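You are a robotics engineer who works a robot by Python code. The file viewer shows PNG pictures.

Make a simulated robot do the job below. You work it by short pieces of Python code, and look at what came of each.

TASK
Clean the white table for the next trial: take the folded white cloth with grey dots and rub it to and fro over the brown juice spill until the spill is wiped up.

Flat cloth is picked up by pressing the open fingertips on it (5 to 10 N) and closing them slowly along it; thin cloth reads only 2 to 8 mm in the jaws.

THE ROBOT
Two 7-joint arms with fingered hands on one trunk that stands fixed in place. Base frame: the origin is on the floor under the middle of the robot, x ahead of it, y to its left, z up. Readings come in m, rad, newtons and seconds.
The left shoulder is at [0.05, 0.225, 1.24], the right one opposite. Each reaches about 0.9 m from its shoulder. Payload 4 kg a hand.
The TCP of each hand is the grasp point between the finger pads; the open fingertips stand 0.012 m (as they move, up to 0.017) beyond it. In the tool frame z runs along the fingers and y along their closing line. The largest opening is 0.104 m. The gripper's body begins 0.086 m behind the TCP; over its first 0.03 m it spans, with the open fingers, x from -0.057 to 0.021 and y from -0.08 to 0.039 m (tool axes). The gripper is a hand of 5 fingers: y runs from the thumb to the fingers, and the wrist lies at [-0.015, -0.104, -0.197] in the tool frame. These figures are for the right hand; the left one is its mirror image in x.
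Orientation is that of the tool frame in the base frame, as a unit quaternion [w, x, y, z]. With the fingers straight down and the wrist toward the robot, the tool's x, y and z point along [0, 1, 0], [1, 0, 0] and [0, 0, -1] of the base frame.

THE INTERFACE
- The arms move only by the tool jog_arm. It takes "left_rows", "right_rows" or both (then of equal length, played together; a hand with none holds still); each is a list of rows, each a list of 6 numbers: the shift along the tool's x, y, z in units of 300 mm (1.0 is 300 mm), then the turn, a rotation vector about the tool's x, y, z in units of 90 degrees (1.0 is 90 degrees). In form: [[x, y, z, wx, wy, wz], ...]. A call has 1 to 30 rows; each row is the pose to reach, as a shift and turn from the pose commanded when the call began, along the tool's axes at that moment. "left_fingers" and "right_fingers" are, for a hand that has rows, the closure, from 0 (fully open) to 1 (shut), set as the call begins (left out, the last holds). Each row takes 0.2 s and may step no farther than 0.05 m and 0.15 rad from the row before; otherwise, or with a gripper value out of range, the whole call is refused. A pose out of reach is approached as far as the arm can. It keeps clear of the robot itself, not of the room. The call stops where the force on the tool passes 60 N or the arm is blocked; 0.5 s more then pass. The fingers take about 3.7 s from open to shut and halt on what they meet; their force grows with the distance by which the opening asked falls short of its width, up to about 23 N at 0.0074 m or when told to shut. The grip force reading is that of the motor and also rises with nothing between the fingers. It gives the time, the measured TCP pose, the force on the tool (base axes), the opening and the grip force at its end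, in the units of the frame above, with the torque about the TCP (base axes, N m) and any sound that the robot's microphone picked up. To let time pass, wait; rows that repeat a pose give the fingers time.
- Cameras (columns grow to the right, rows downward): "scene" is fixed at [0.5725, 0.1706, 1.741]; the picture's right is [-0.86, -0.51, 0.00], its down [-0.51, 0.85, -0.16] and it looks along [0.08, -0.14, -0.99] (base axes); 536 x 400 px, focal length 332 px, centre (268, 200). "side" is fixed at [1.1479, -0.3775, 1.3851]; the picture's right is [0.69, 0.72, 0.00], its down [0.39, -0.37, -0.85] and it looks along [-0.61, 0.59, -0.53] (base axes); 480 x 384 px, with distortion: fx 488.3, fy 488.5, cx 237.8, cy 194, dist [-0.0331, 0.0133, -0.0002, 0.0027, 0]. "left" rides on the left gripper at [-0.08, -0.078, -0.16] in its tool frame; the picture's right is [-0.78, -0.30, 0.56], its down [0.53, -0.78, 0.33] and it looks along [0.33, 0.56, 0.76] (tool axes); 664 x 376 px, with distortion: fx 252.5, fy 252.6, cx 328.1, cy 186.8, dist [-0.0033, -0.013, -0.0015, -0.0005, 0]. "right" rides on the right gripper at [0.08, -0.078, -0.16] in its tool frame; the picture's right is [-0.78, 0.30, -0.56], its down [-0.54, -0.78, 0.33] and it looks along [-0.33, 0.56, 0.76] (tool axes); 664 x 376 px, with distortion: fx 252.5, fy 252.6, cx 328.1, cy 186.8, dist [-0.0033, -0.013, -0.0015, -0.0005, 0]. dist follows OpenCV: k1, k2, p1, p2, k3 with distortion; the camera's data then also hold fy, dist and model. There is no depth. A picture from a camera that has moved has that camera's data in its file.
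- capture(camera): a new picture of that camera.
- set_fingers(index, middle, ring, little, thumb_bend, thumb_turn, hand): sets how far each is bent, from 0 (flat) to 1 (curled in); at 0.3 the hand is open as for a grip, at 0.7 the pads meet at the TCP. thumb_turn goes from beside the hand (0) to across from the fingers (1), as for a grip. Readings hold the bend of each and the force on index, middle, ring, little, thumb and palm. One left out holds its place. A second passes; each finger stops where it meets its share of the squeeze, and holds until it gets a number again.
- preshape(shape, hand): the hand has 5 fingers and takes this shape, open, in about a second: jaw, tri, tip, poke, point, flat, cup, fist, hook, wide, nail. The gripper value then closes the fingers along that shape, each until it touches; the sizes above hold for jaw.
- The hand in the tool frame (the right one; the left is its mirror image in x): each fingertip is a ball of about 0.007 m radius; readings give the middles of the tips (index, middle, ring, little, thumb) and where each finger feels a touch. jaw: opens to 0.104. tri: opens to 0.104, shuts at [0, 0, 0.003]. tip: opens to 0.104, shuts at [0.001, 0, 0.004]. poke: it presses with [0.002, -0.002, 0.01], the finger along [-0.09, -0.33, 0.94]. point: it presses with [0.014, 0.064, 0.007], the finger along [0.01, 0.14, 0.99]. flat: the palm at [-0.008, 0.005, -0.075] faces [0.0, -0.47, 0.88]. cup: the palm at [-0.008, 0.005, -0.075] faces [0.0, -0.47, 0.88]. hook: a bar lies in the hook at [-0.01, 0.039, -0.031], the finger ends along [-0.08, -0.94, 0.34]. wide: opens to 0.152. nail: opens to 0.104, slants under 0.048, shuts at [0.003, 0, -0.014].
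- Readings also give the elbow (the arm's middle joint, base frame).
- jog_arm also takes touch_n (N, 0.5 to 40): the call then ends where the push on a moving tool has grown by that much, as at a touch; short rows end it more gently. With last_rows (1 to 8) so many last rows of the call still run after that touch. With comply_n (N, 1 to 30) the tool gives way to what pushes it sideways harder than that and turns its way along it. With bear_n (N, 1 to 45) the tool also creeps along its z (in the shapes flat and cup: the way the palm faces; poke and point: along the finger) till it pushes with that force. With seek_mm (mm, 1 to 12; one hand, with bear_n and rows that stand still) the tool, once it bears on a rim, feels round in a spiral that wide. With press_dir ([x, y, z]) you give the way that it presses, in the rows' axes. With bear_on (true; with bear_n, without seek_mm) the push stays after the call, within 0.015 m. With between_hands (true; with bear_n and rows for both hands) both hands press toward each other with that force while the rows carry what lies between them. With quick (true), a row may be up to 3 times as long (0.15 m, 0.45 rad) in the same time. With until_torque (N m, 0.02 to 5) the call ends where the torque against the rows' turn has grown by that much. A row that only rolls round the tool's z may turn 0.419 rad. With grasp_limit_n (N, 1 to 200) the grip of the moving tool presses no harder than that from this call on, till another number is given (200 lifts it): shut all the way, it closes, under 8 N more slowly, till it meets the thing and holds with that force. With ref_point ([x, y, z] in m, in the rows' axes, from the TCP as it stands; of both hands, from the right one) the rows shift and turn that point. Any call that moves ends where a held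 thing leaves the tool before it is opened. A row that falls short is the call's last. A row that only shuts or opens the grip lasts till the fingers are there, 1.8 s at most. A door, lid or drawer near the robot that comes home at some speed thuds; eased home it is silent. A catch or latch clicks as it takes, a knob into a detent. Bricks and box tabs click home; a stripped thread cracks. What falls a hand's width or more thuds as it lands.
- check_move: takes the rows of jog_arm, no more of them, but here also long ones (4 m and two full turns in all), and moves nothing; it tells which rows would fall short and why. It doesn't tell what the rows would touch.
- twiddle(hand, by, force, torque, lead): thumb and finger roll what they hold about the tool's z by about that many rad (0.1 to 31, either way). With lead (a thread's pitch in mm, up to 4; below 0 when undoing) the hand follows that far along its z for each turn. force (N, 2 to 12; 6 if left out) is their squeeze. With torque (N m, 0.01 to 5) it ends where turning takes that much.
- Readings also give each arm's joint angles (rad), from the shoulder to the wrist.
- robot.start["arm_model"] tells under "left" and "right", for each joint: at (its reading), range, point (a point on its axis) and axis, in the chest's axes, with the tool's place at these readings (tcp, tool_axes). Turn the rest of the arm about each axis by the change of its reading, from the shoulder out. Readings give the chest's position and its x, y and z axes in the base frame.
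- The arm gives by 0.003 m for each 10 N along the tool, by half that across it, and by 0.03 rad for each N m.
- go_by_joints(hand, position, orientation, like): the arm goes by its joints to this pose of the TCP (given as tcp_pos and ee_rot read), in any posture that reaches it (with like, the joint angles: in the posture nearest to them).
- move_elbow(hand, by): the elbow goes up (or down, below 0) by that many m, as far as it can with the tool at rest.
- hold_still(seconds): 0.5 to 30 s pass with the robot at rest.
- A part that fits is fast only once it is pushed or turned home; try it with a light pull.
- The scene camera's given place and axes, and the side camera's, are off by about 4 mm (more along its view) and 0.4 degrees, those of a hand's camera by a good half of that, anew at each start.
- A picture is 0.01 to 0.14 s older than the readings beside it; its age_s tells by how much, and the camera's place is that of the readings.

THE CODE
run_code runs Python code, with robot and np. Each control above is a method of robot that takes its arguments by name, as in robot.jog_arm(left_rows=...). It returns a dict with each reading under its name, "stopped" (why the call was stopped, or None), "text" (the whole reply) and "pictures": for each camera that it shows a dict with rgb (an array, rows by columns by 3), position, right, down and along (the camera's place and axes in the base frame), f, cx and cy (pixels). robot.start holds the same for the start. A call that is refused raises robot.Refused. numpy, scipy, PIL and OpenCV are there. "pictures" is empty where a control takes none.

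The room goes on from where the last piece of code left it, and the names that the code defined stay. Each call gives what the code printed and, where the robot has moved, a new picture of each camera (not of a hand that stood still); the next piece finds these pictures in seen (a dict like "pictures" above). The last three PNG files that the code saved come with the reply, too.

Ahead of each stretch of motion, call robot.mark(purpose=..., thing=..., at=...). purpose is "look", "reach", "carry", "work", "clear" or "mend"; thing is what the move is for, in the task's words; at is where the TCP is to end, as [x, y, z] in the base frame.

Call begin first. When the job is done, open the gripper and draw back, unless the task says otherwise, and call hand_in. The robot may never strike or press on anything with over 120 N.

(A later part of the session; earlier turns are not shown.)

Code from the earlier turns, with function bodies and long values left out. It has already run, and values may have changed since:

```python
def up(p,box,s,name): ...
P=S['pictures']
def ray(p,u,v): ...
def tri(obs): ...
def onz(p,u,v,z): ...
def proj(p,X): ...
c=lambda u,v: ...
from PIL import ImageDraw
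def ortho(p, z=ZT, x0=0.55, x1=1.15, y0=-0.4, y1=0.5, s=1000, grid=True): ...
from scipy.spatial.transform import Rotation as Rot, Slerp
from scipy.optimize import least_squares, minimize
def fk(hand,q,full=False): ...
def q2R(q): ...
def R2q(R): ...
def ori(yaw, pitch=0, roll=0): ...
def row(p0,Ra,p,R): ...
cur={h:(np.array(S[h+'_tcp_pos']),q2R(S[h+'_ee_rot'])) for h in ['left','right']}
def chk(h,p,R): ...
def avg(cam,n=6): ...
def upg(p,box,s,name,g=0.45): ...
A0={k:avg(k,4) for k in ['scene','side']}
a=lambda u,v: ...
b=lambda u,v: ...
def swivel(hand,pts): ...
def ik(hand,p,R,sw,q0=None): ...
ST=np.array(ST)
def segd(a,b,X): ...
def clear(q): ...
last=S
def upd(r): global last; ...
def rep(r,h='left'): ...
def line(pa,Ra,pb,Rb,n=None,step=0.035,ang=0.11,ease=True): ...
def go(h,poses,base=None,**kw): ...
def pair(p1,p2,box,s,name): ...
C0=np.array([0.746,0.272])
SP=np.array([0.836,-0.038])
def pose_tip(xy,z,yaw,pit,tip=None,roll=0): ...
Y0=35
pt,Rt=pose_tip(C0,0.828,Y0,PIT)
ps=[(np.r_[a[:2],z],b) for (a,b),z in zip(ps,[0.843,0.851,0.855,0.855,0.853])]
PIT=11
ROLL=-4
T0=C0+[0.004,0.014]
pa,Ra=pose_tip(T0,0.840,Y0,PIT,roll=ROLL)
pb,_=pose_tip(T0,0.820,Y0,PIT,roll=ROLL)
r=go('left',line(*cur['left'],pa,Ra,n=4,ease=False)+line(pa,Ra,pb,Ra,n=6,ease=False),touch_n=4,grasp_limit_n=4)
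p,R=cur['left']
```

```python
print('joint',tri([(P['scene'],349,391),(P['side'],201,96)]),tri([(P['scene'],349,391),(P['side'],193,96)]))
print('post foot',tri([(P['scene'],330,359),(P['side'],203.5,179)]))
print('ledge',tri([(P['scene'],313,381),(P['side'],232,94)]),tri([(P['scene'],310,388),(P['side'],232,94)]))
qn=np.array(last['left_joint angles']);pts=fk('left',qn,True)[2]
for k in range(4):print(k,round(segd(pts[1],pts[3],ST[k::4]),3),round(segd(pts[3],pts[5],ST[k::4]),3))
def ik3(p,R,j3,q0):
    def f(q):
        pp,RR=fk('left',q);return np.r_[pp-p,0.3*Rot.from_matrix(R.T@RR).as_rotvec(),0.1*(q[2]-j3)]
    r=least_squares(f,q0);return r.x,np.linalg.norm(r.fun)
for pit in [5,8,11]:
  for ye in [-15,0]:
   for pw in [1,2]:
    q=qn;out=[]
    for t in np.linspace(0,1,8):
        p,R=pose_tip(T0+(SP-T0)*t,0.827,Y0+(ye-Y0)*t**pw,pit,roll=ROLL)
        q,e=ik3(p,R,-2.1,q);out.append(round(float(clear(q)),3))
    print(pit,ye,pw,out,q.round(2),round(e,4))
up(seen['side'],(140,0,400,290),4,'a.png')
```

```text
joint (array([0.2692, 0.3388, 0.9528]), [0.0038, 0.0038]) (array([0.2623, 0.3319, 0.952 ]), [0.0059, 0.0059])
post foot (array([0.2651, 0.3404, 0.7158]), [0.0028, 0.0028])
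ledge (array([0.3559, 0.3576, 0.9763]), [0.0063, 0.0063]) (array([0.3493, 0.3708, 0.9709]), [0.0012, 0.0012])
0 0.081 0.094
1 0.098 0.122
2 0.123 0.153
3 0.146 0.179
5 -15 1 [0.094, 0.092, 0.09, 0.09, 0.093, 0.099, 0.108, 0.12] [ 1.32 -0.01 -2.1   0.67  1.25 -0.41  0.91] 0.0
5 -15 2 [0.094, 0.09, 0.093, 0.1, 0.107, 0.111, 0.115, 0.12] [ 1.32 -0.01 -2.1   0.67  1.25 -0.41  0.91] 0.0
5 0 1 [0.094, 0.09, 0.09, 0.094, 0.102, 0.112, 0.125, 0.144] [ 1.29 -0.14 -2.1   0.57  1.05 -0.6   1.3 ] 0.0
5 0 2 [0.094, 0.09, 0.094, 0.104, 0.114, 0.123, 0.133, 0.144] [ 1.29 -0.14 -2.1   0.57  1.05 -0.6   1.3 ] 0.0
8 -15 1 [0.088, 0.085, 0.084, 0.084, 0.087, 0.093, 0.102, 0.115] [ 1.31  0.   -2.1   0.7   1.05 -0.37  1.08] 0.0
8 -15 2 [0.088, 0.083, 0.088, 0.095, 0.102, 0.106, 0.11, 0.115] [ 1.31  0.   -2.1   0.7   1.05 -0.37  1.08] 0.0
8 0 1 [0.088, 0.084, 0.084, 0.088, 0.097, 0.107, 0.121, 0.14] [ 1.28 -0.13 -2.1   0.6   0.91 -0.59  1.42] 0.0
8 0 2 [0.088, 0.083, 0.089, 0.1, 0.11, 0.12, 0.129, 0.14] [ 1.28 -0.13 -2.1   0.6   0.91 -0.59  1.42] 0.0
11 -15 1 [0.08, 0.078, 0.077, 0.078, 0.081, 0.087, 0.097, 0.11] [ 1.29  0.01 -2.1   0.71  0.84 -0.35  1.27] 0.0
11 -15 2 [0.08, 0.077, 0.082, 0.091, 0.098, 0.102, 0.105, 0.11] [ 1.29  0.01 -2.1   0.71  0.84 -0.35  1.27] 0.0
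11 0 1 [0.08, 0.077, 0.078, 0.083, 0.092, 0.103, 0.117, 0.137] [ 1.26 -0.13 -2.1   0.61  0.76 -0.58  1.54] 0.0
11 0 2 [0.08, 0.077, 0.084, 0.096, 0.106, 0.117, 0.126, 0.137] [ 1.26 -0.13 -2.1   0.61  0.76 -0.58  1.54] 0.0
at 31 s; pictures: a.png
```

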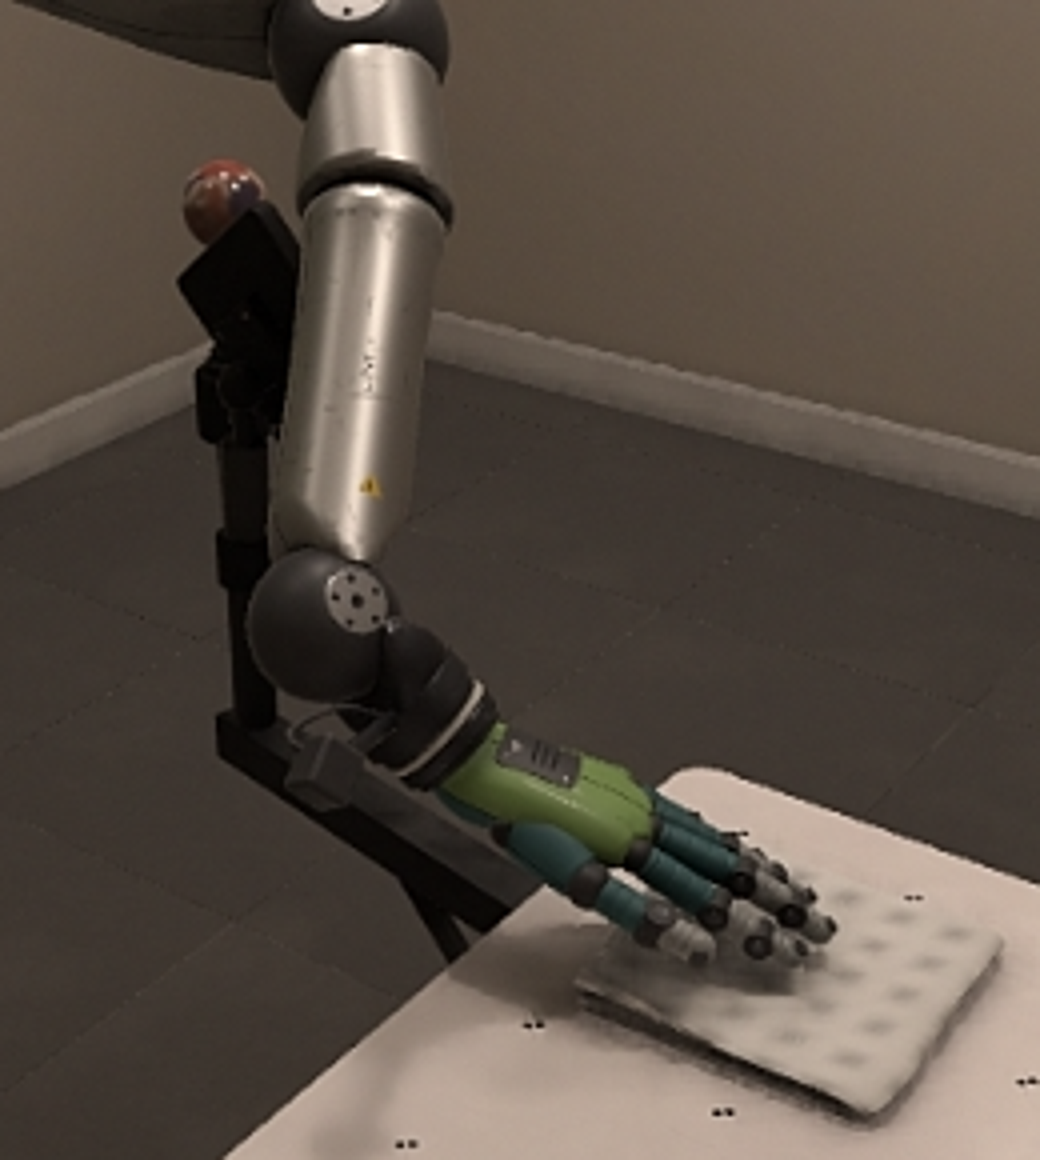

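```python
r=upd(robot.set_fingers(thumb_turn=0.55,hand='left'));rep(r);print(r.get('left_touch'),r['left_bend'])
p,R=cur['left'];print(p+np.array(r['left_fingertips'])@R.T)
```

```text
t 31.6 stop None tcp [0.6767, 0.2196, 0.7859] F [0.9, 0.2, 1.3] w 0.0388 g 0.9 ff [1.3, 0.7, 0.1, 0.1, 0.0, 0.0] 
   q [ 1.363  0.417 -2.131  1.26   0.555 -1.058  2.124] elbow [0.3663, 0.3515, 1.1617] sw 25.6 clr 0.081
[[-0.011, 0.0935, -0.016], [0.011, 0.1056, -0.015], None, None, None] [0.01, 0.0, 0.0, 0.0, 0.72, 0.0]
[[0.7548 0.2613 0.8255]
 [0.7529 0.2876 0.8269]
 [0.7322 0.3006 0.8267]
 [0.7001 0.3037 0.8319]
 [0.7356 0.2149 0.8452]]
at 32 s; pictures: scene, side
```

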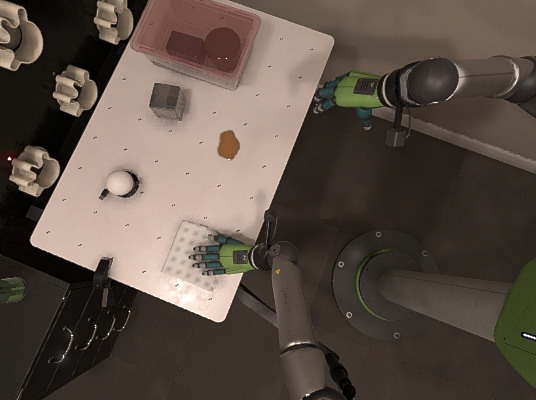

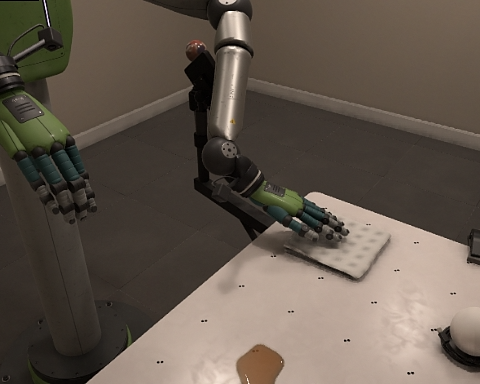

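```python
print(last['text'])
A={k:avg(k,2) for k in ['left','side']}
up(A['left'],(200,40,440,260),4,'a.png')
up(A['side'],(240,170,400,290),6,'b.png')
```

```text
clock: 31.6
left_tcp_pos: [0.6767, 0.2196, 0.7859]
left_ee_rot: [0.074, 0.463, 0.88, 0.073]
left_wrist_force: [0.9, 0.2, 1.3]
left_mean force: [0.11, -0.14, 2.37]
left_ft_torque: [0.1, -0.15, 0.0]
left_width: 0.0388
left_gripper_force: 0.9
left_shape: fingers
left_bend: [0.01, 0.0, 0.0, 0.0, 0.72, 0.0]
left_finger forces: [1.3, 0.7, 0.1, 0.1, 0.0, 0.0]
left_fingertips: [[-0.0118, 0.094, -0.0208], [0.0109, 0.1075, -0.0209], [0.0332, 0.0981, -0.0241], [0.0535, 0.075, -0.0353], [-0.0406, 0.0564, -0.0466]]
left_touch: [[-0.011, 0.0935, -0.016], [0.011, 0.1056, -0.015], -, -, -]
left_joint angles: [1.363, 0.417, -2.131, 1.26, 0.555, -1.058, 2.124]
left_elbow: [0.3663, 0.3515, 1.1617]
right_tcp_pos: [0.5889, -0.1692, 1.0409]
right_ee_rot: [0.001, 0.652, 0.758, -0.001]
right_wrist_force: [0.1, -0.1, 0.8]
right_mean force: [-0.11, -0.25, 0.07]
right_ft_torque: [-0.02, 0.0, -0.02]
right_width: 0.1036
right_gripper_force: 0.0
right_shape: jaw
right_bend: [0.3, 0.3, 0.3, 0.3, 0.3, 0.97]
right_finger forces: [0.0, 0.0, 0.0, 0.0, 0.0, 0.1]
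right_fingertips: [[0.0058, 0.0581, 0.003], [-0.0116, 0.0589, 0.0044], [-0.0282, 0.0602, -0.0006], [-0.0437, 0.0567, -0.019], [0.0001, -0.0588, 0.0021]]
right_joint angles: [0.942, 0.618, -0.724, 1.861, 0.726, -1.595, 0.639]
right_elbow: [0.2991, -0.4136, 1.0801]
chest position: [-0.0007, -0.0002, 1.24]
chest axes: [[1.0, 0.0, 0.0001], [0.0, 1.0, 0.0001], [-0.0001, -0.0001, 1.0]]
at 32 s; pictures: a.png, b.png
```

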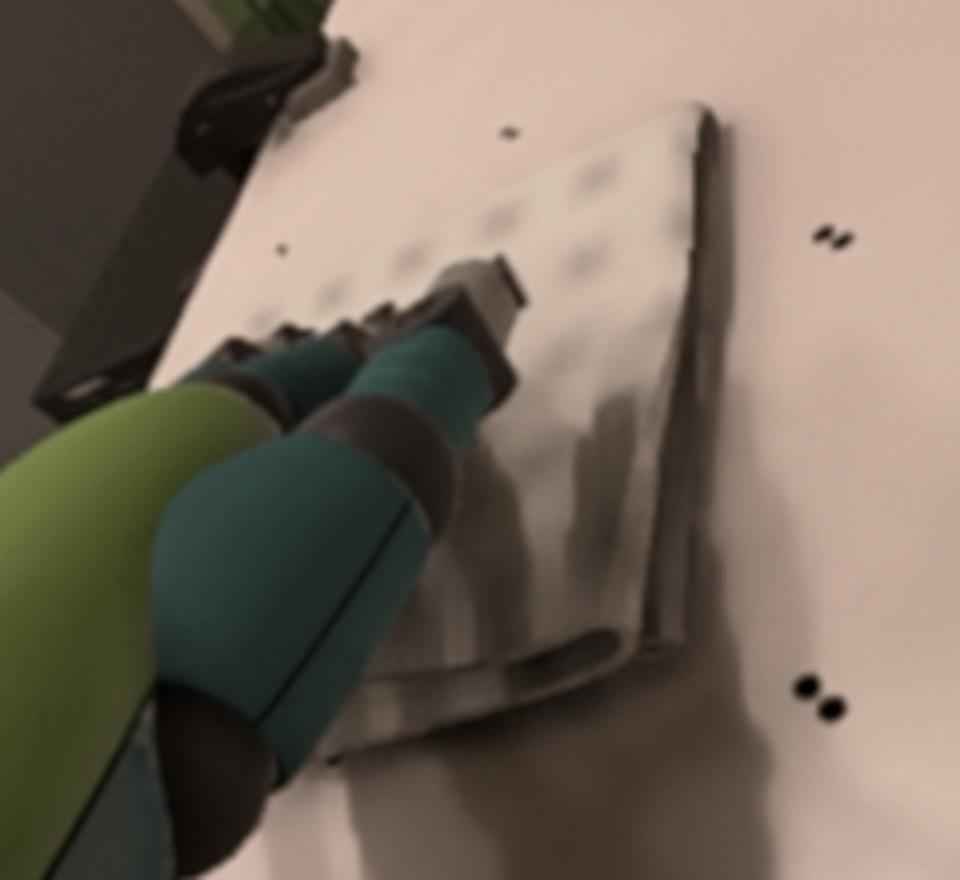

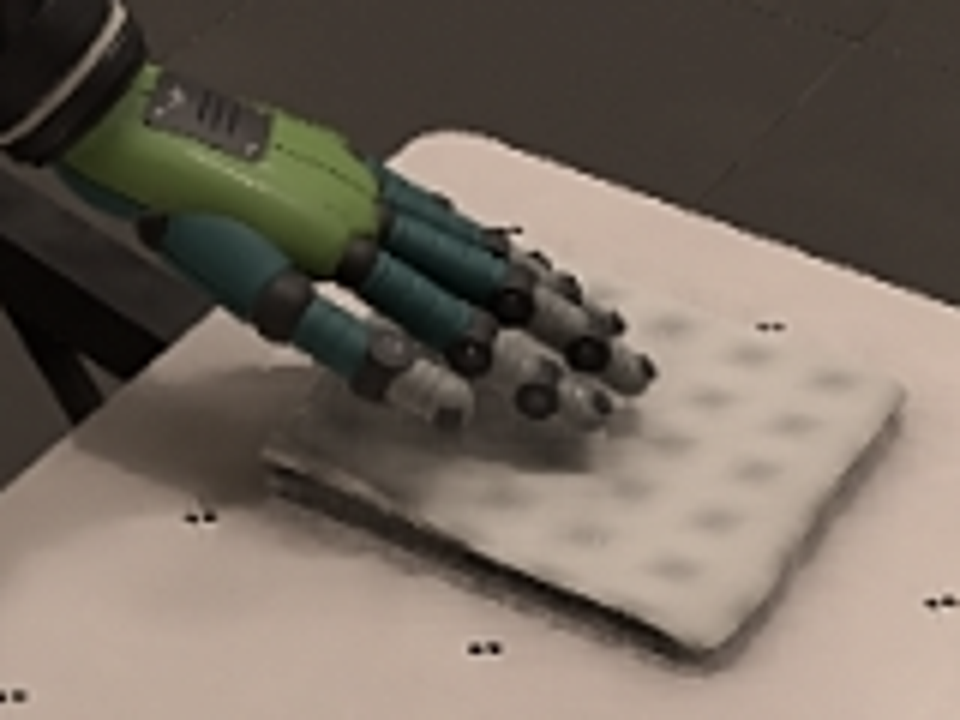

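```python
T1=np.array([0.840,-0.036]);Y1=-4
def wp(t): return pose_tip(T0+(T1-T0)*t,0.827,Y0+(Y1-Y0)*t**1.6,PIT,roll=ROLL)
DN=list(ori(0,PIT,ROLL).T@np.array([0,0,-1.]))
robot.mark(purpose='carry',thing='folded white cloth with grey dots',at=[float(x) for x in wp(1)[0]])
ts=[0,0,0,0.01,0.035,0.075,0.125,0.175,0.22,0.25]
r=go('left',[wp(t) for t in ts],base=wp(0),bear_n=9,press_dir=DN,grasp_limit_n=200)
print(wp(0.25)[0],r['left_fingertips'],r['left_ft_torque'])
pair(A0['side'],avg('side',1),(255,190,410,330),4,'a.png')
```

```text
t 34.1 stop None tcp [0.6943, 0.1473, 0.7806] F [-1.5, 2.0, 7.7] w 0.0398 g 3.5 ff [2.5, 2.8, 2.4, 0.1, 0.1, 0.1] 
   q [ 1.306  0.26  -2.072  1.114  0.55  -1.059  2.066] elbow [0.3778, 0.2982, 1.1422] sw 21.4 clr 0.071
[0.6924 0.1446 0.7886] [[-0.0113, 0.0973, -0.0254], [0.0114, 0.1091, -0.024], [0.0351, 0.1, -0.0269], [0.0535, 0.075, -0.0353], [-0.0407, 0.0552, -0.0438]] [0.39, -0.61, 0.25]
at 34 s; pictures: scene, left, side, a.png
```

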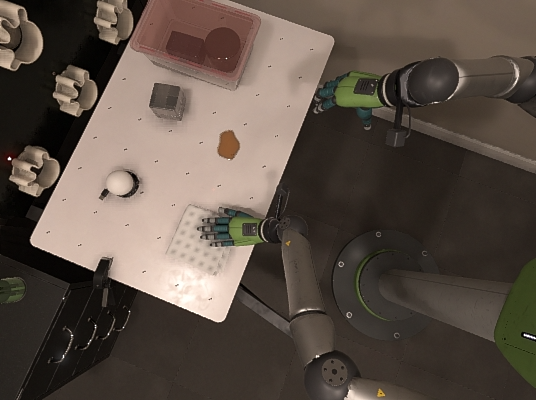

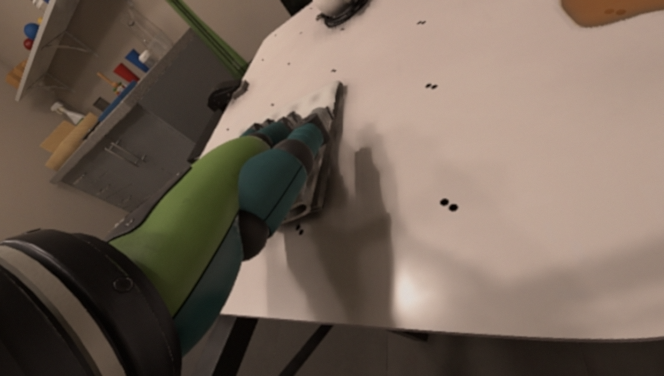

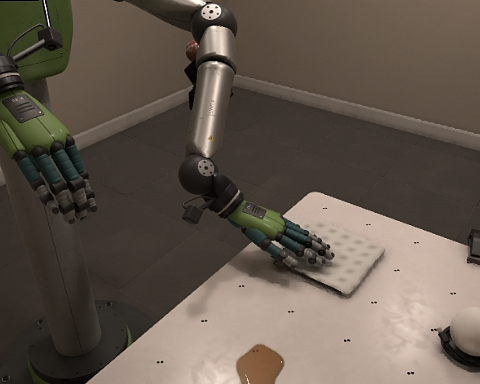

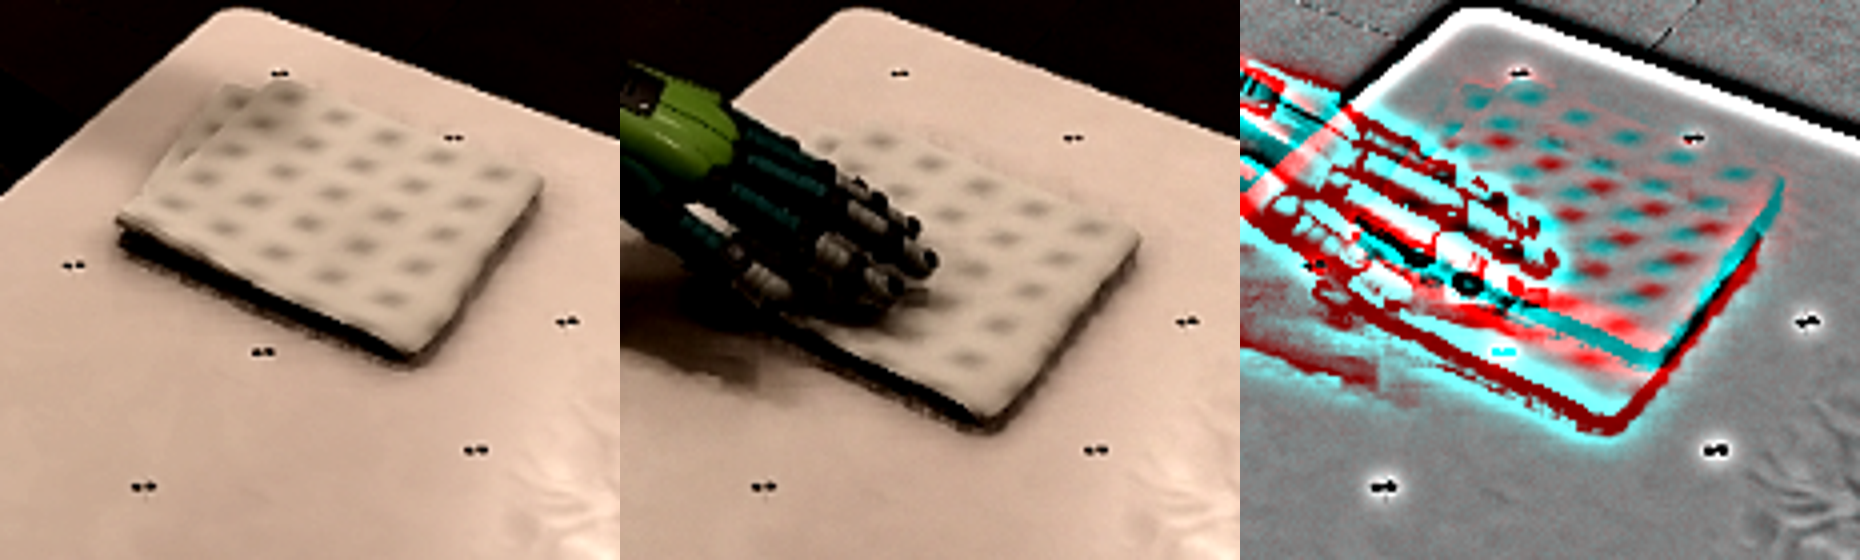

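```python
print(last['text'])
def tips(r=None,h='left'):
    r=last if r is None else r
    return np.array(r[h+'_tcp_pos'])+np.array(r[h+'_fingertips'])@q2R(r[h+'_ee_rot']).T
def view(p,name,z=0.818,x0=0.6,x1=0.95,y0=0.05,y1=0.42,s=2200,h='left'):
    im=ortho(p,z=z,x0=x0,x1=x1,y0=y0,y1=y1,s=s);d=ImageDraw.Draw(im)
    for X in tips(h=h):
        u,v=(y1-X[1])*s,(x1-X[0])*s;d.ellipse([u-.007*s,v-.007*s,u+.007*s,v+.007*s],outline='red')
    im.save(name)
A={k:avg(k,3) for k in ['scene','side']}
view(A0['side'],'a.png');view(A['side'],'b.png');view(A['scene'],'c.png');print(tips())
pts=fk('left',last['left_joint angles'],True)[2]
for k in range(4):print(k,round(segd(pts[1],pts[3],ST[k::4]),3),round(segd(pts[3],pts[5],ST[k::4]),3))
```

```text
clock: 34.1
left_tcp_pos: [0.6943, 0.1473, 0.7806]
left_ee_rot: [0.082, 0.492, 0.864, 0.076]
left_wrist_force: [-1.5, 2.0, 7.7]
left_ft_torque: [0.39, -0.61, 0.25]
left_width: 0.0398
left_gripper_force: 3.5
left_shape: fingers
left_bend: [0.0, 0.0, 0.0, 0.0, 0.7, 0.0]
left_finger forces: [2.5, 2.8, 2.4, 0.1, 0.1, 0.1]
left_fingertips: [[-0.0113, 0.0973, -0.0254], [0.0114, 0.1091, -0.024], [0.0351, 0.1, -0.0269], [0.0535, 0.075, -0.0353], [-0.0407, 0.0552, -0.0438]]
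left_touch: [[-0.0099, 0.0957, -0.0189], [0.0126, 0.1081, -0.0184], [0.0339, 0.0995, -0.0224], -, -]
left_joint angles: [1.306, 0.26, -2.072, 1.114, 0.55, -1.059, 2.066]
left_elbow: [0.3778, 0.2982, 1.1422]
right_tcp_pos: [0.5885, -0.1692, 1.0412]
right_ee_rot: [0.001, 0.652, 0.758, -0.001]
right_wrist_force: [0.7, 0.4, -1.3]
right_ft_torque: [-0.01, -0.02, -0.01]
right_width: 0.1036
right_gripper_force: 0.0
right_shape: jaw
right_bend: [0.3, 0.3, 0.3, 0.3, 0.3, 0.97]
right_finger forces: [0.0, 0.0, 0.1, 0.0, 0.1, 0.1]
right_fingertips: [[0.0058, 0.0581, 0.003], [-0.0116, 0.0589, 0.0044], [-0.0282, 0.0602, -0.0006], [-0.0437, 0.0567, -0.019], [0.0001, -0.0588, 0.0021]]
right_joint angles: [0.942, 0.618, -0.724, 1.861, 0.726, -1.595, 0.639]
right_elbow: [0.2991, -0.4136, 1.0801]
left joints allow a turn about the tool's z of: [2.094, -1.047]
chest position: [-0.0, 0.0003, 1.2405]
chest axes: [[1.0, -0.0001, 0.0005], [0.0001, 1.0, 0.0], [-0.0005, 0.0, 1.0]]
[[0.7759 0.1854 0.8267]
 [0.7747 0.211  0.8263]
 [0.7545 0.2267 0.8257]
 [0.7225 0.2295 0.8273]
 [0.7515 0.1379 0.8377]]
0 0.071 0.091
1 0.101 0.129
2 0.134 0.167
3 0.158 0.196
at 34 s; pictures: a.png, b.png, c.png
```

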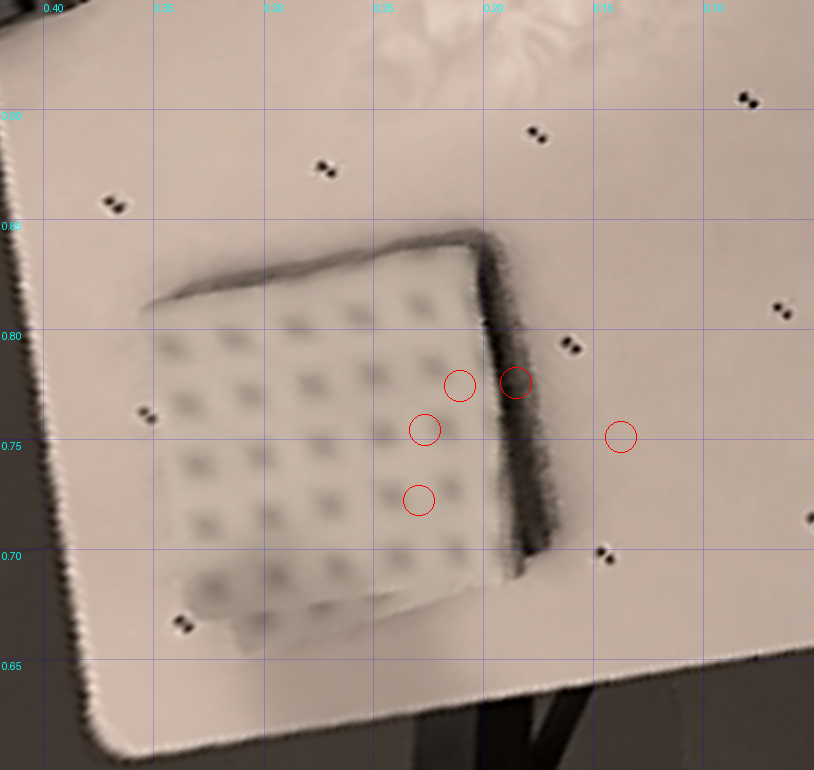

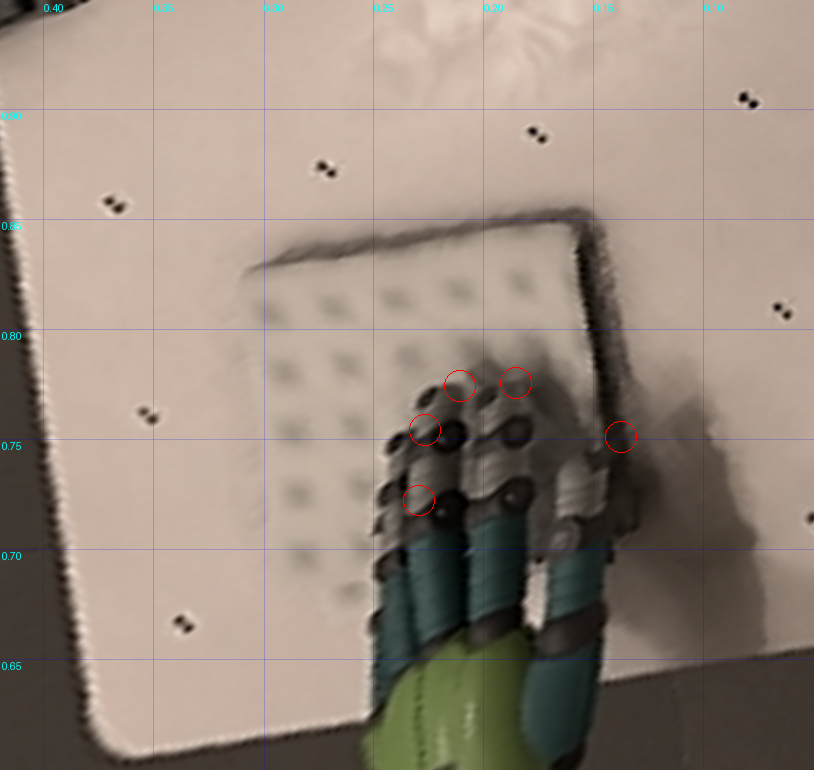

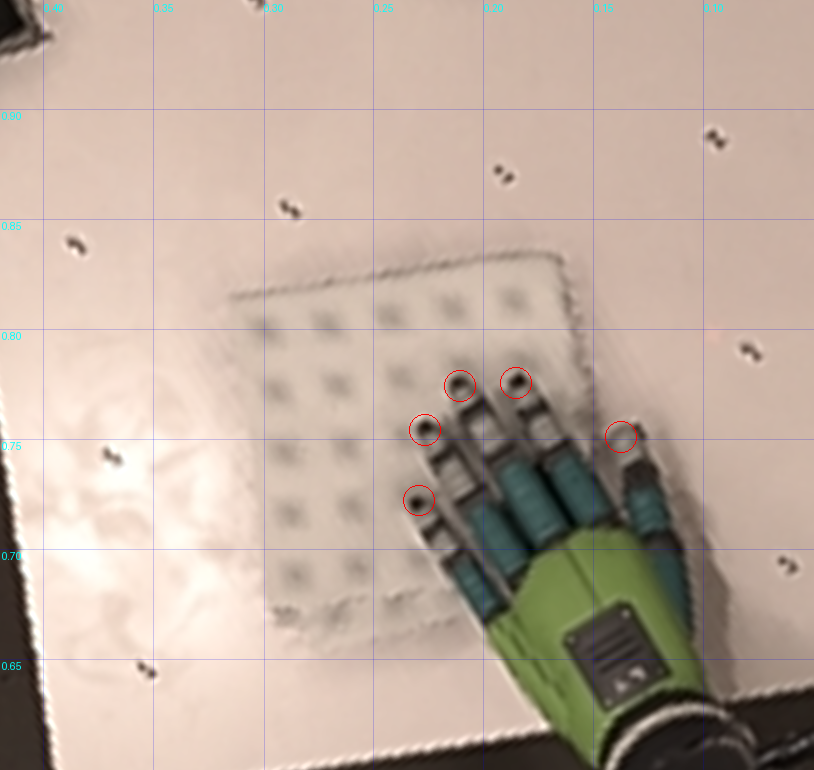

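```python
B0=A;t0=tips()
ts=[0.25]*4+[0.255,0.27,0.295,0.325,0.35,0.37,0.375]
r=go('left',[wp(t) for t in ts],base=wp(0.25),bear_n=16,press_dir=DN)
print(wp(0.375)[0],r['left_touch'],r['left_ft_torque']);print(tips(),tips()-t0)
A={k:avg(k,3) for k in ['scene','side']}
view(A['side'],'b.png');view(A['scene'],'c.png')
```

```text
t 36.8 stop None tcp [0.7033, 0.1137, 0.7732] F [-3.0, 5.7, 14.1] w 0.0398 g 7.3 ff [1.5, 4.8, 4.7, 3.5, 0.0, 0.0] 
   q [ 1.269  0.183 -2.058  1.025  0.51  -1.033  2.04 ] elbow [0.3773, 0.2715, 1.1285] sw 19.9 clr 0.074
[0.6997 0.1099 0.7886] [[-0.0079, 0.0985, -0.0227], [0.0151, 0.1099, -0.0221], [0.0352, 0.1008, -0.0245], [0.0561, 0.0757, -0.0333], None] [0.75, -1.03, 0.51]
[[0.7871 0.1456 0.8238]
 [0.7856 0.175  0.8244]
 [0.7683 0.1881 0.8244]
 [0.7349 0.1961 0.8235]
 [0.7586 0.1004 0.8314]] [[ 0.0111 -0.0398 -0.0029]
 [ 0.0109 -0.0359 -0.0019]
 [ 0.0138 -0.0385 -0.0012]
 [ 0.0123 -0.0334 -0.0039]
 [ 0.0071 -0.0375 -0.0063]]
at 37 s; pictures: scene, left, side, b.png, c.png
```

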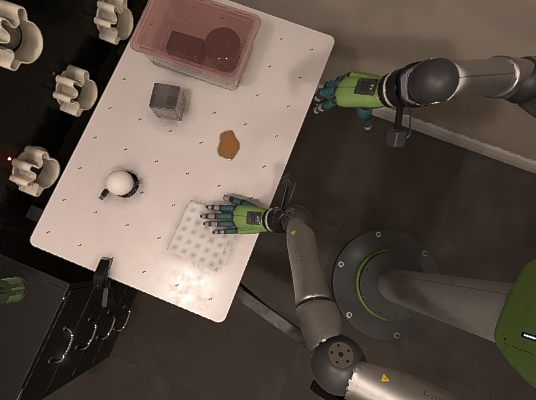

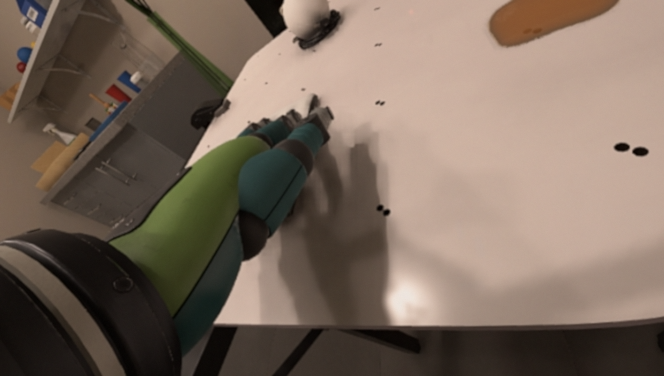

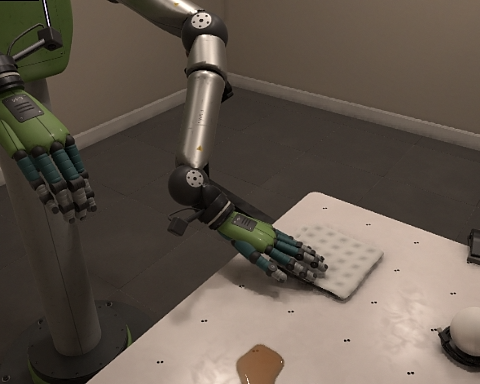

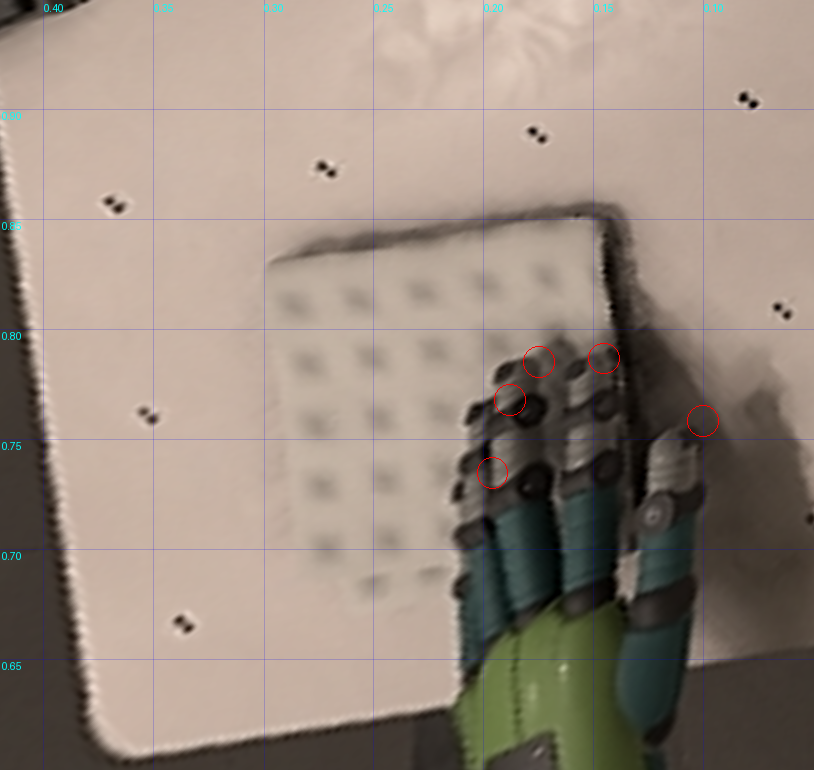

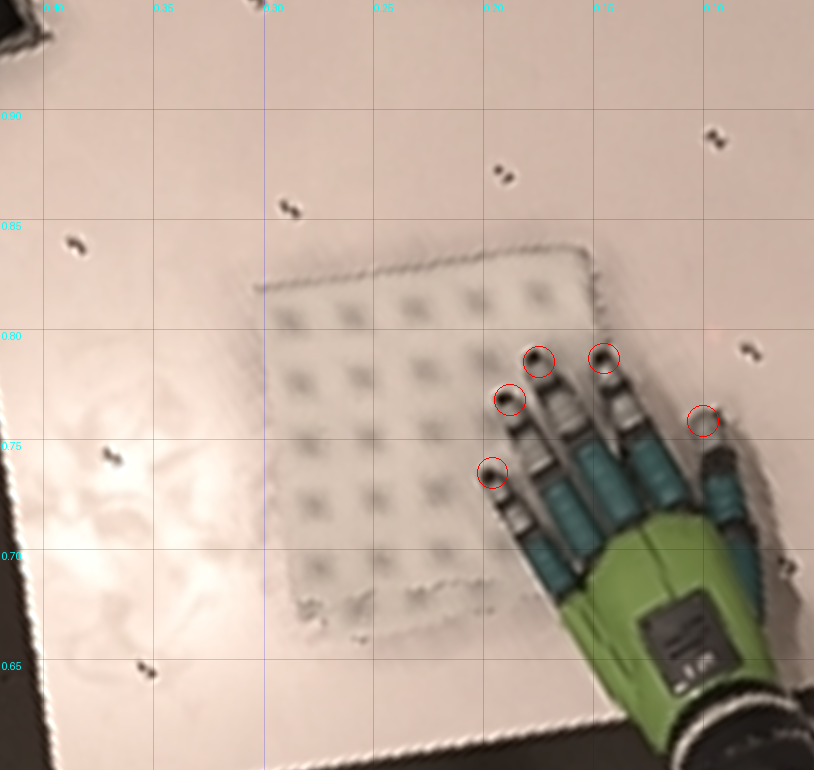

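```python
def clear2(q):
    pts=fk('left',q,True)[2]
    return [round(float(min(segd(pts[1],pts[3],X),segd(pts[3],pts[5],X))),3) for X in (ST[0::4],np.r_[ST[1::4],ST[2::4],ST[3::4]])]
qn=np.array(last['left_joint angles']);tn=tips()[1,:2]
T2=np.array([0.738,0.250]);Y2=-28
q=qn
for t in np.linspace(0,1,9):
    z=0.827+0.05*min(1,t*5)
    p,R=pose_tip(tn+(T2-tn)*t,z,27+(Y2-27)*t,11-3*min(1,t*5));q,e=ik3(p,R,-2.06,q);print(round(t,2),clear2(q),q.round(2),round(swivel('left',fk('left',q,True)[2])))
for j3 in (-2.06,-1.9):
  for t in np.linspace(0,1,9):
    p,R=pose_tip(T2+(np.array([.822,-.012])-T2)*t,0.822,Y2+(-15-Y2)*t,8);q,e=ik3(p,R,j3,q);print(round(t,2),clear2(q),q.round(2),round(swivel('left',fk('left',q,True)[2])))
```

```text
0.0 [0.083, 0.115] [ 1.32  0.19 -2.06  1.04  0.62 -1.06  1.93] 21
0.12 [0.093, 0.115] [ 1.41  0.34 -2.06  1.26  0.62 -1.02  1.85] 21
0.25 [0.11, 0.121] [ 1.46  0.46 -2.06  1.4   0.61 -0.94  1.75] 22
0.38 [0.113, 0.122] [ 1.46  0.56 -2.06  1.46  0.56 -0.83  1.66] 21
0.5 [0.11, 0.127] [ 1.46  0.65 -2.06  1.5   0.53 -0.71  1.56] 22
0.62 [0.112, 0.13] [ 1.46  0.73 -2.06  1.51  0.54 -0.57  1.41] 22
0.75 [0.118, 0.132] [ 1.46  0.8  -2.06  1.49  0.63 -0.43  1.21] 23
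0.88 [0.127, 0.137] [ 1.46  0.85 -2.06  1.45  0.88 -0.29  0.85] 24
1.0 [0.138, 0.145] [ 1.46  0.88 -2.06  1.39  1.51 -0.21  0.12] 24
0.0 [0.114, 0.121] [ 1.34  0.81 -2.06  1.26  1.66 -0.12 -0.05] 27
0.12 [0.108, 0.115] [ 1.35  0.74 -2.06  1.27  1.06 -0.15  0.6 ] 26
0.25 [0.104, 0.107] [ 1.35  0.67 -2.06  1.27  0.79 -0.21  0.92] 25
0.38 [0.098, 0.098] [ 1.35  0.59 -2.06  1.25  0.69 -0.27  1.09] 24
0.5 [0.086, 0.094] [ 1.35  0.5  -2.06  1.21  0.65 -0.33  1.19] 24
0.62 [0.077, 0.095] [ 1.35  0.41 -2.06  1.15  0.65 -0.38  1.24] 23
0.75 [0.076, 0.102] [ 1.34  0.31 -2.06  1.08  0.68 -0.42  1.27] 22
0.88 [0.084, 0.115] [ 1.33  0.2  -2.06  0.98  0.73 -0.45  1.27] 22
1.0 [0.099, 0.13] [ 1.31  0.09 -2.06  0.85  0.8  -0.47  1.24] 21
0.0 [0.108, 0.111] [ 1.25  0.83 -1.9   1.26  1.55 -0.19 -0.04] 21
0.12 [0.099, 0.103] [ 1.26  0.77 -1.9   1.27  1.15 -0.22  0.42] 19
0.25 [0.095, 0.097] [ 1.26  0.7  -1.9   1.27  0.91 -0.27  0.71] 18
0.38 [0.088, 0.085] [ 1.26  0.62 -1.9   1.25  0.78 -0.32  0.88] 16
0.5 [0.075, 0.077] [ 1.27  0.53 -1.9   1.21  0.71 -0.38  1.  ] 15
0.62 [0.061, 0.076] [ 1.27  0.44 -1.9   1.15  0.68 -0.43  1.07] 14
0.75 [0.056, 0.083] [ 1.26  0.34 -1.9   1.08  0.68 -0.47  1.12] 13
0.88 [0.065, 0.098] [ 1.26  0.23 -1.9   0.98  0.7  -0.5   1.14] 13
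1.0 [0.084, 0.116] [ 1.25  0.12 -1.9   0.85  0.75 -0.52  1.13] 12
at 37 s; pictures: none, as the robot has not moved
```

```python
Y2=-14;PIT=6;T2=np.array([0.745,0.262])
pt,Rt=pose_tip(T2,0.822,Y2,PIT)
robot.mark(purpose='mend',thing='folded white cloth with grey dots',at=[float(x) for x in pt])
p,R=cur['left'];Rb=wp(0.375)[1];pb=np.r_[wp(0.375)[0][:2],p[2]-0.005]
ps=[(pb+[0,0,0.02],Rb)]
for t in np.linspace(0,1,10)[1:]:
    s=0.4*t+0.6*(1-np.cos(np.pi*t))/2;u=min(1,t*3)
    ps.append(pose_tip(tn+(T2-tn)*s,0.835+0.04*u,27+(Y2-27)*s,11+(PIT-11)*u,roll=ROLL*(1-u)))
r=go('left',ps,base=(pb,Rb));print(ps[-1][0],clear2(r['left_joint angles']))
r=upd(robot.set_fingers(little=0.3,thumb_bend=0.5,thumb_turn=0.6,hand='left'));rep(r);print(r['left_fingertips'],r['left_bend']);print(tips())
```

```text
t 39.4 stop None tcp [0.6418, 0.2749, 0.8441] F [0.4, -1.0, -0.2] w 0.0396 g 0.2 ff [0.1, 0.0, 0.0, 0.0, 0.0, 0.1] 
   q [ 1.55   0.822 -2.211  1.539  0.4   -0.407  1.442] elbow [0.2995, 0.4691, 1.2192] sw 29.0 clr 0.121
[0.6427 0.2772 0.8447] [0.121, 0.136]
t 40.6 stop None tcp [0.6419, 0.2747, 0.8442] F [0.0, -0.5, -0.1] w 0.0823 g 0.1 ff [0.0, 0.0, 0.0, 0.0, 0.1, 0.0] 
   q [ 1.55   0.82  -2.211  1.539  0.4   -0.408  1.443] elbow [0.2995, 0.4691, 1.2192] sw 29.0 clr 0.121
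[[-0.0117, 0.097, -0.026], [0.0111, 0.1057, -0.0194], [0.0333, 0.0967, -0.0245], [0.0467, 0.0571, -0.019], [-0.0736, 0.0246, -0.0451]] [0.0, 0.0, 0.0, 0.3, 0.82, 0.17]
[[0.7267 0.2388 0.8859]
 [0.7418 0.2587 0.8822]
 [0.7377 0.2824 0.8869]
 [0.7042 0.3054 0.8754]
 [0.6392 0.1967 0.8886]]
at 41 s; pictures: scene, left, side
```

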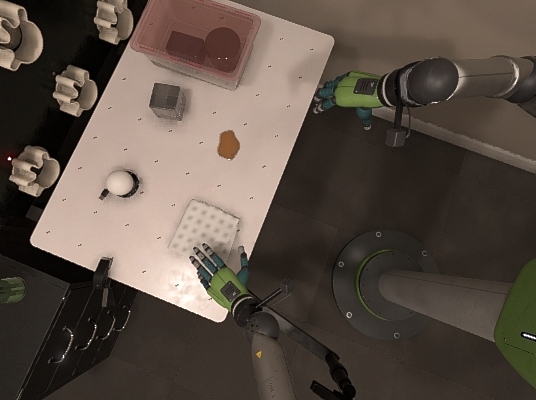

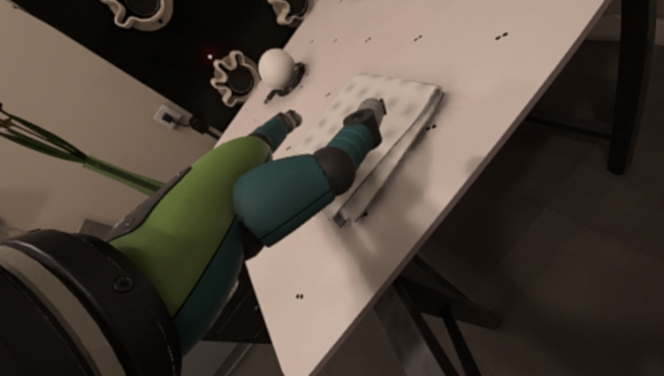

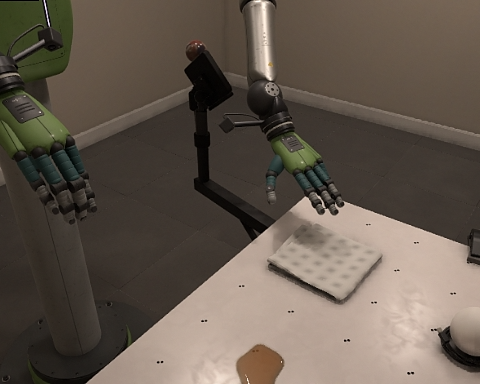

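```python
print('thumb px',proj(seen['left'],tips()[4]),proj(seen['side'],tips()[4]),proj(seen['scene'],tips()[4]))
r=upd(robot.set_fingers(thumb_bend=0.5,thumb_turn=0.8,hand='left'));rep(r);print(r['left_fingertips'],r['left_bend']);print(tips())
A={k:avg(k,3) for k in ['scene','side','left']}
view(A['left'],'a.png',x0=0.56,x1=0.9);view(A['scene'],'c.png',x0=0.56,x1=0.9);up(A['left'],(280,60,460,240),5,'b.png')
print('thumb px',proj(A['left'],tips()[4]),proj(A['side'],tips()[4]),proj(A['scene'],tips()[4]))
```

```text
thumb px [[376.3006 120.9861]] [[270.3252 199.7735]] [[240.1695 248.7512]]
t 41.9 stop None tcp [0.6419, 0.2748, 0.8441] F [1.3, -0.4, 0.3] w 0.1254 g 0.0 ff [0.0, 0.0, 0.0, 0.1, 0.1, 0.0] 
   q [ 1.55   0.82  -2.211  1.538  0.4   -0.408  1.443] elbow [0.2995, 0.4691, 1.2192] sw 29.0 clr 0.121
[[-0.0117, 0.097, -0.026], [0.0111, 0.1057, -0.0194], [0.0333, 0.0967, -0.0245], [0.0467, 0.0571, -0.019], [-0.0732, -0.028, -0.0224]] [0.0, 0.0, 0.0, 0.3, 0.53, 0.35]
[[0.7267 0.2389 0.8858]
 [0.7418 0.2588 0.8821]
 [0.7377 0.2825 0.8868]
 [0.7042 0.3055 0.8753]
 [0.5933 0.2107 0.8571]]
thumb px [[433.0204 206.2052]] [[257.5088 201.3713]] [[253.3255 262.6257]]
at 42 s; pictures: scene, left, side, a.png, c.png, b.png
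```

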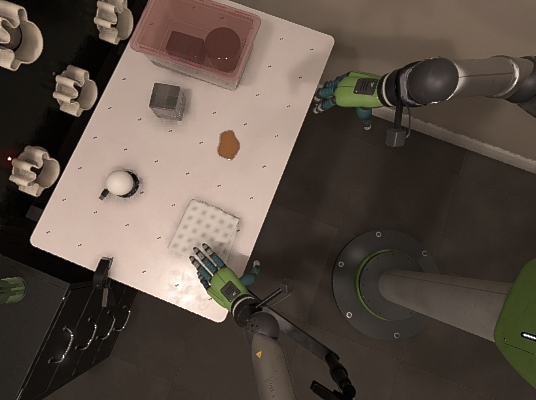

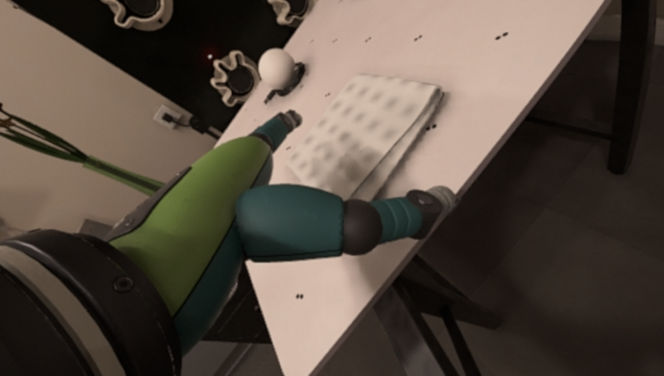

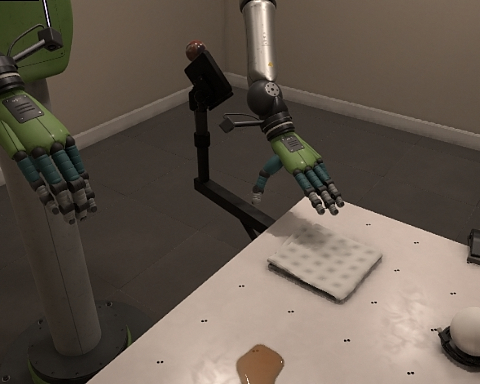

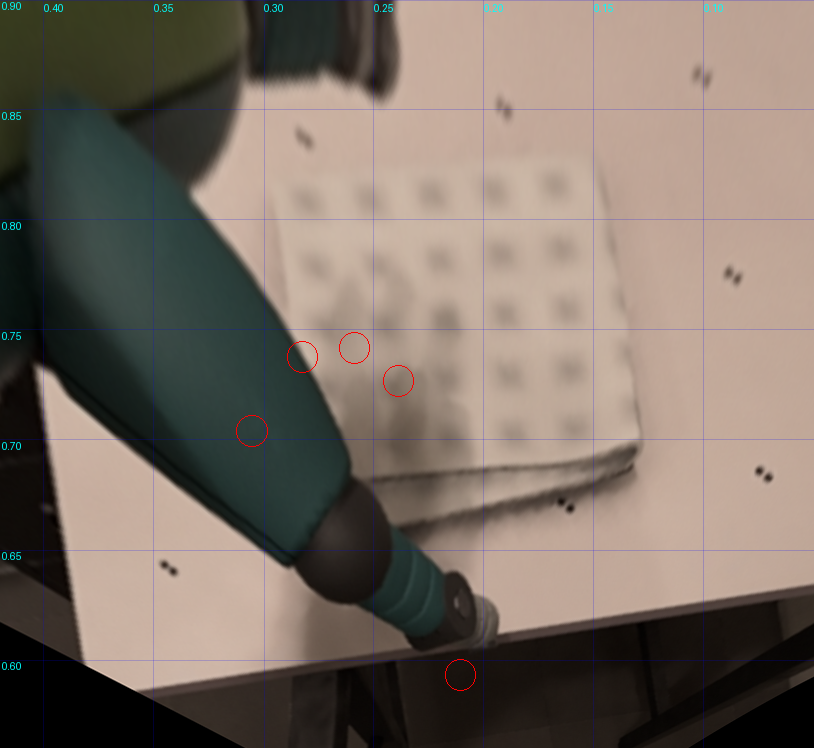

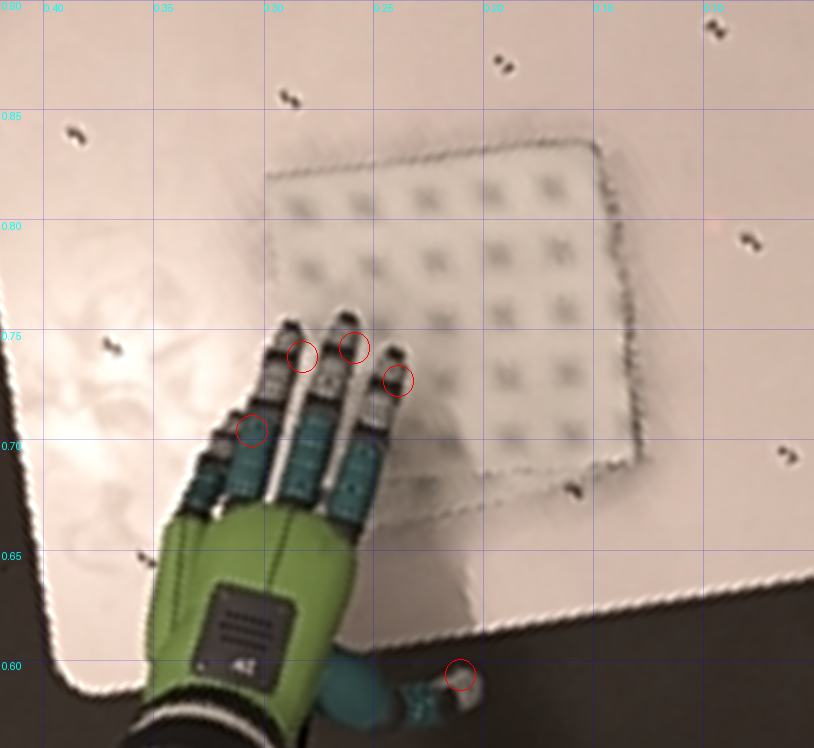

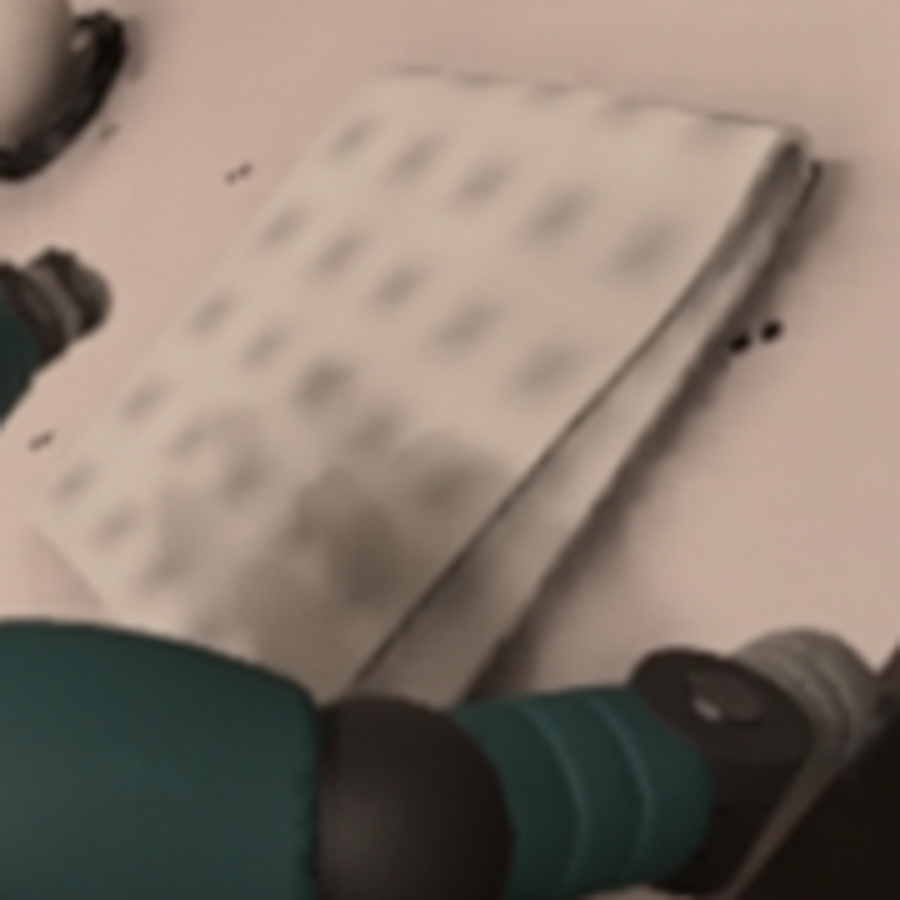

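```python
r=upd(robot.hold_still(seconds=0.7));rep(r);print(r['left_fingertips'],r['left_bend']);print(tips())
```

```text
t 42.6 stop None tcp [0.6419, 0.2748, 0.8442] F [-0.4, -0.3, -0.1] w 0.1251 g 0.0 ff [0.0, 0.1, 0.0, 0.1, 0.1, 0.0] 
   q [ 1.55   0.82  -2.211  1.539  0.4   -0.408  1.443] elbow [0.2995, 0.4691, 1.2192] sw 29.0 clr 0.121
[[-0.0117, 0.097, -0.026], [0.0111, 0.1057, -0.0194], [0.0333, 0.0967, -0.0245], [0.0467, 0.0571, -0.019], [-0.0693, -0.0303, -0.02]] [0.0, 0.0, 0.0, 0.3, 0.41, 0.34]
[[0.7267 0.2389 0.8859]
 [0.7418 0.2588 0.8822]
 [0.7377 0.2825 0.8869]
 [0.7042 0.3055 0.8754]
 [0.5925 0.2151 0.8546]]
at 43 s; pictures: scene, side
```

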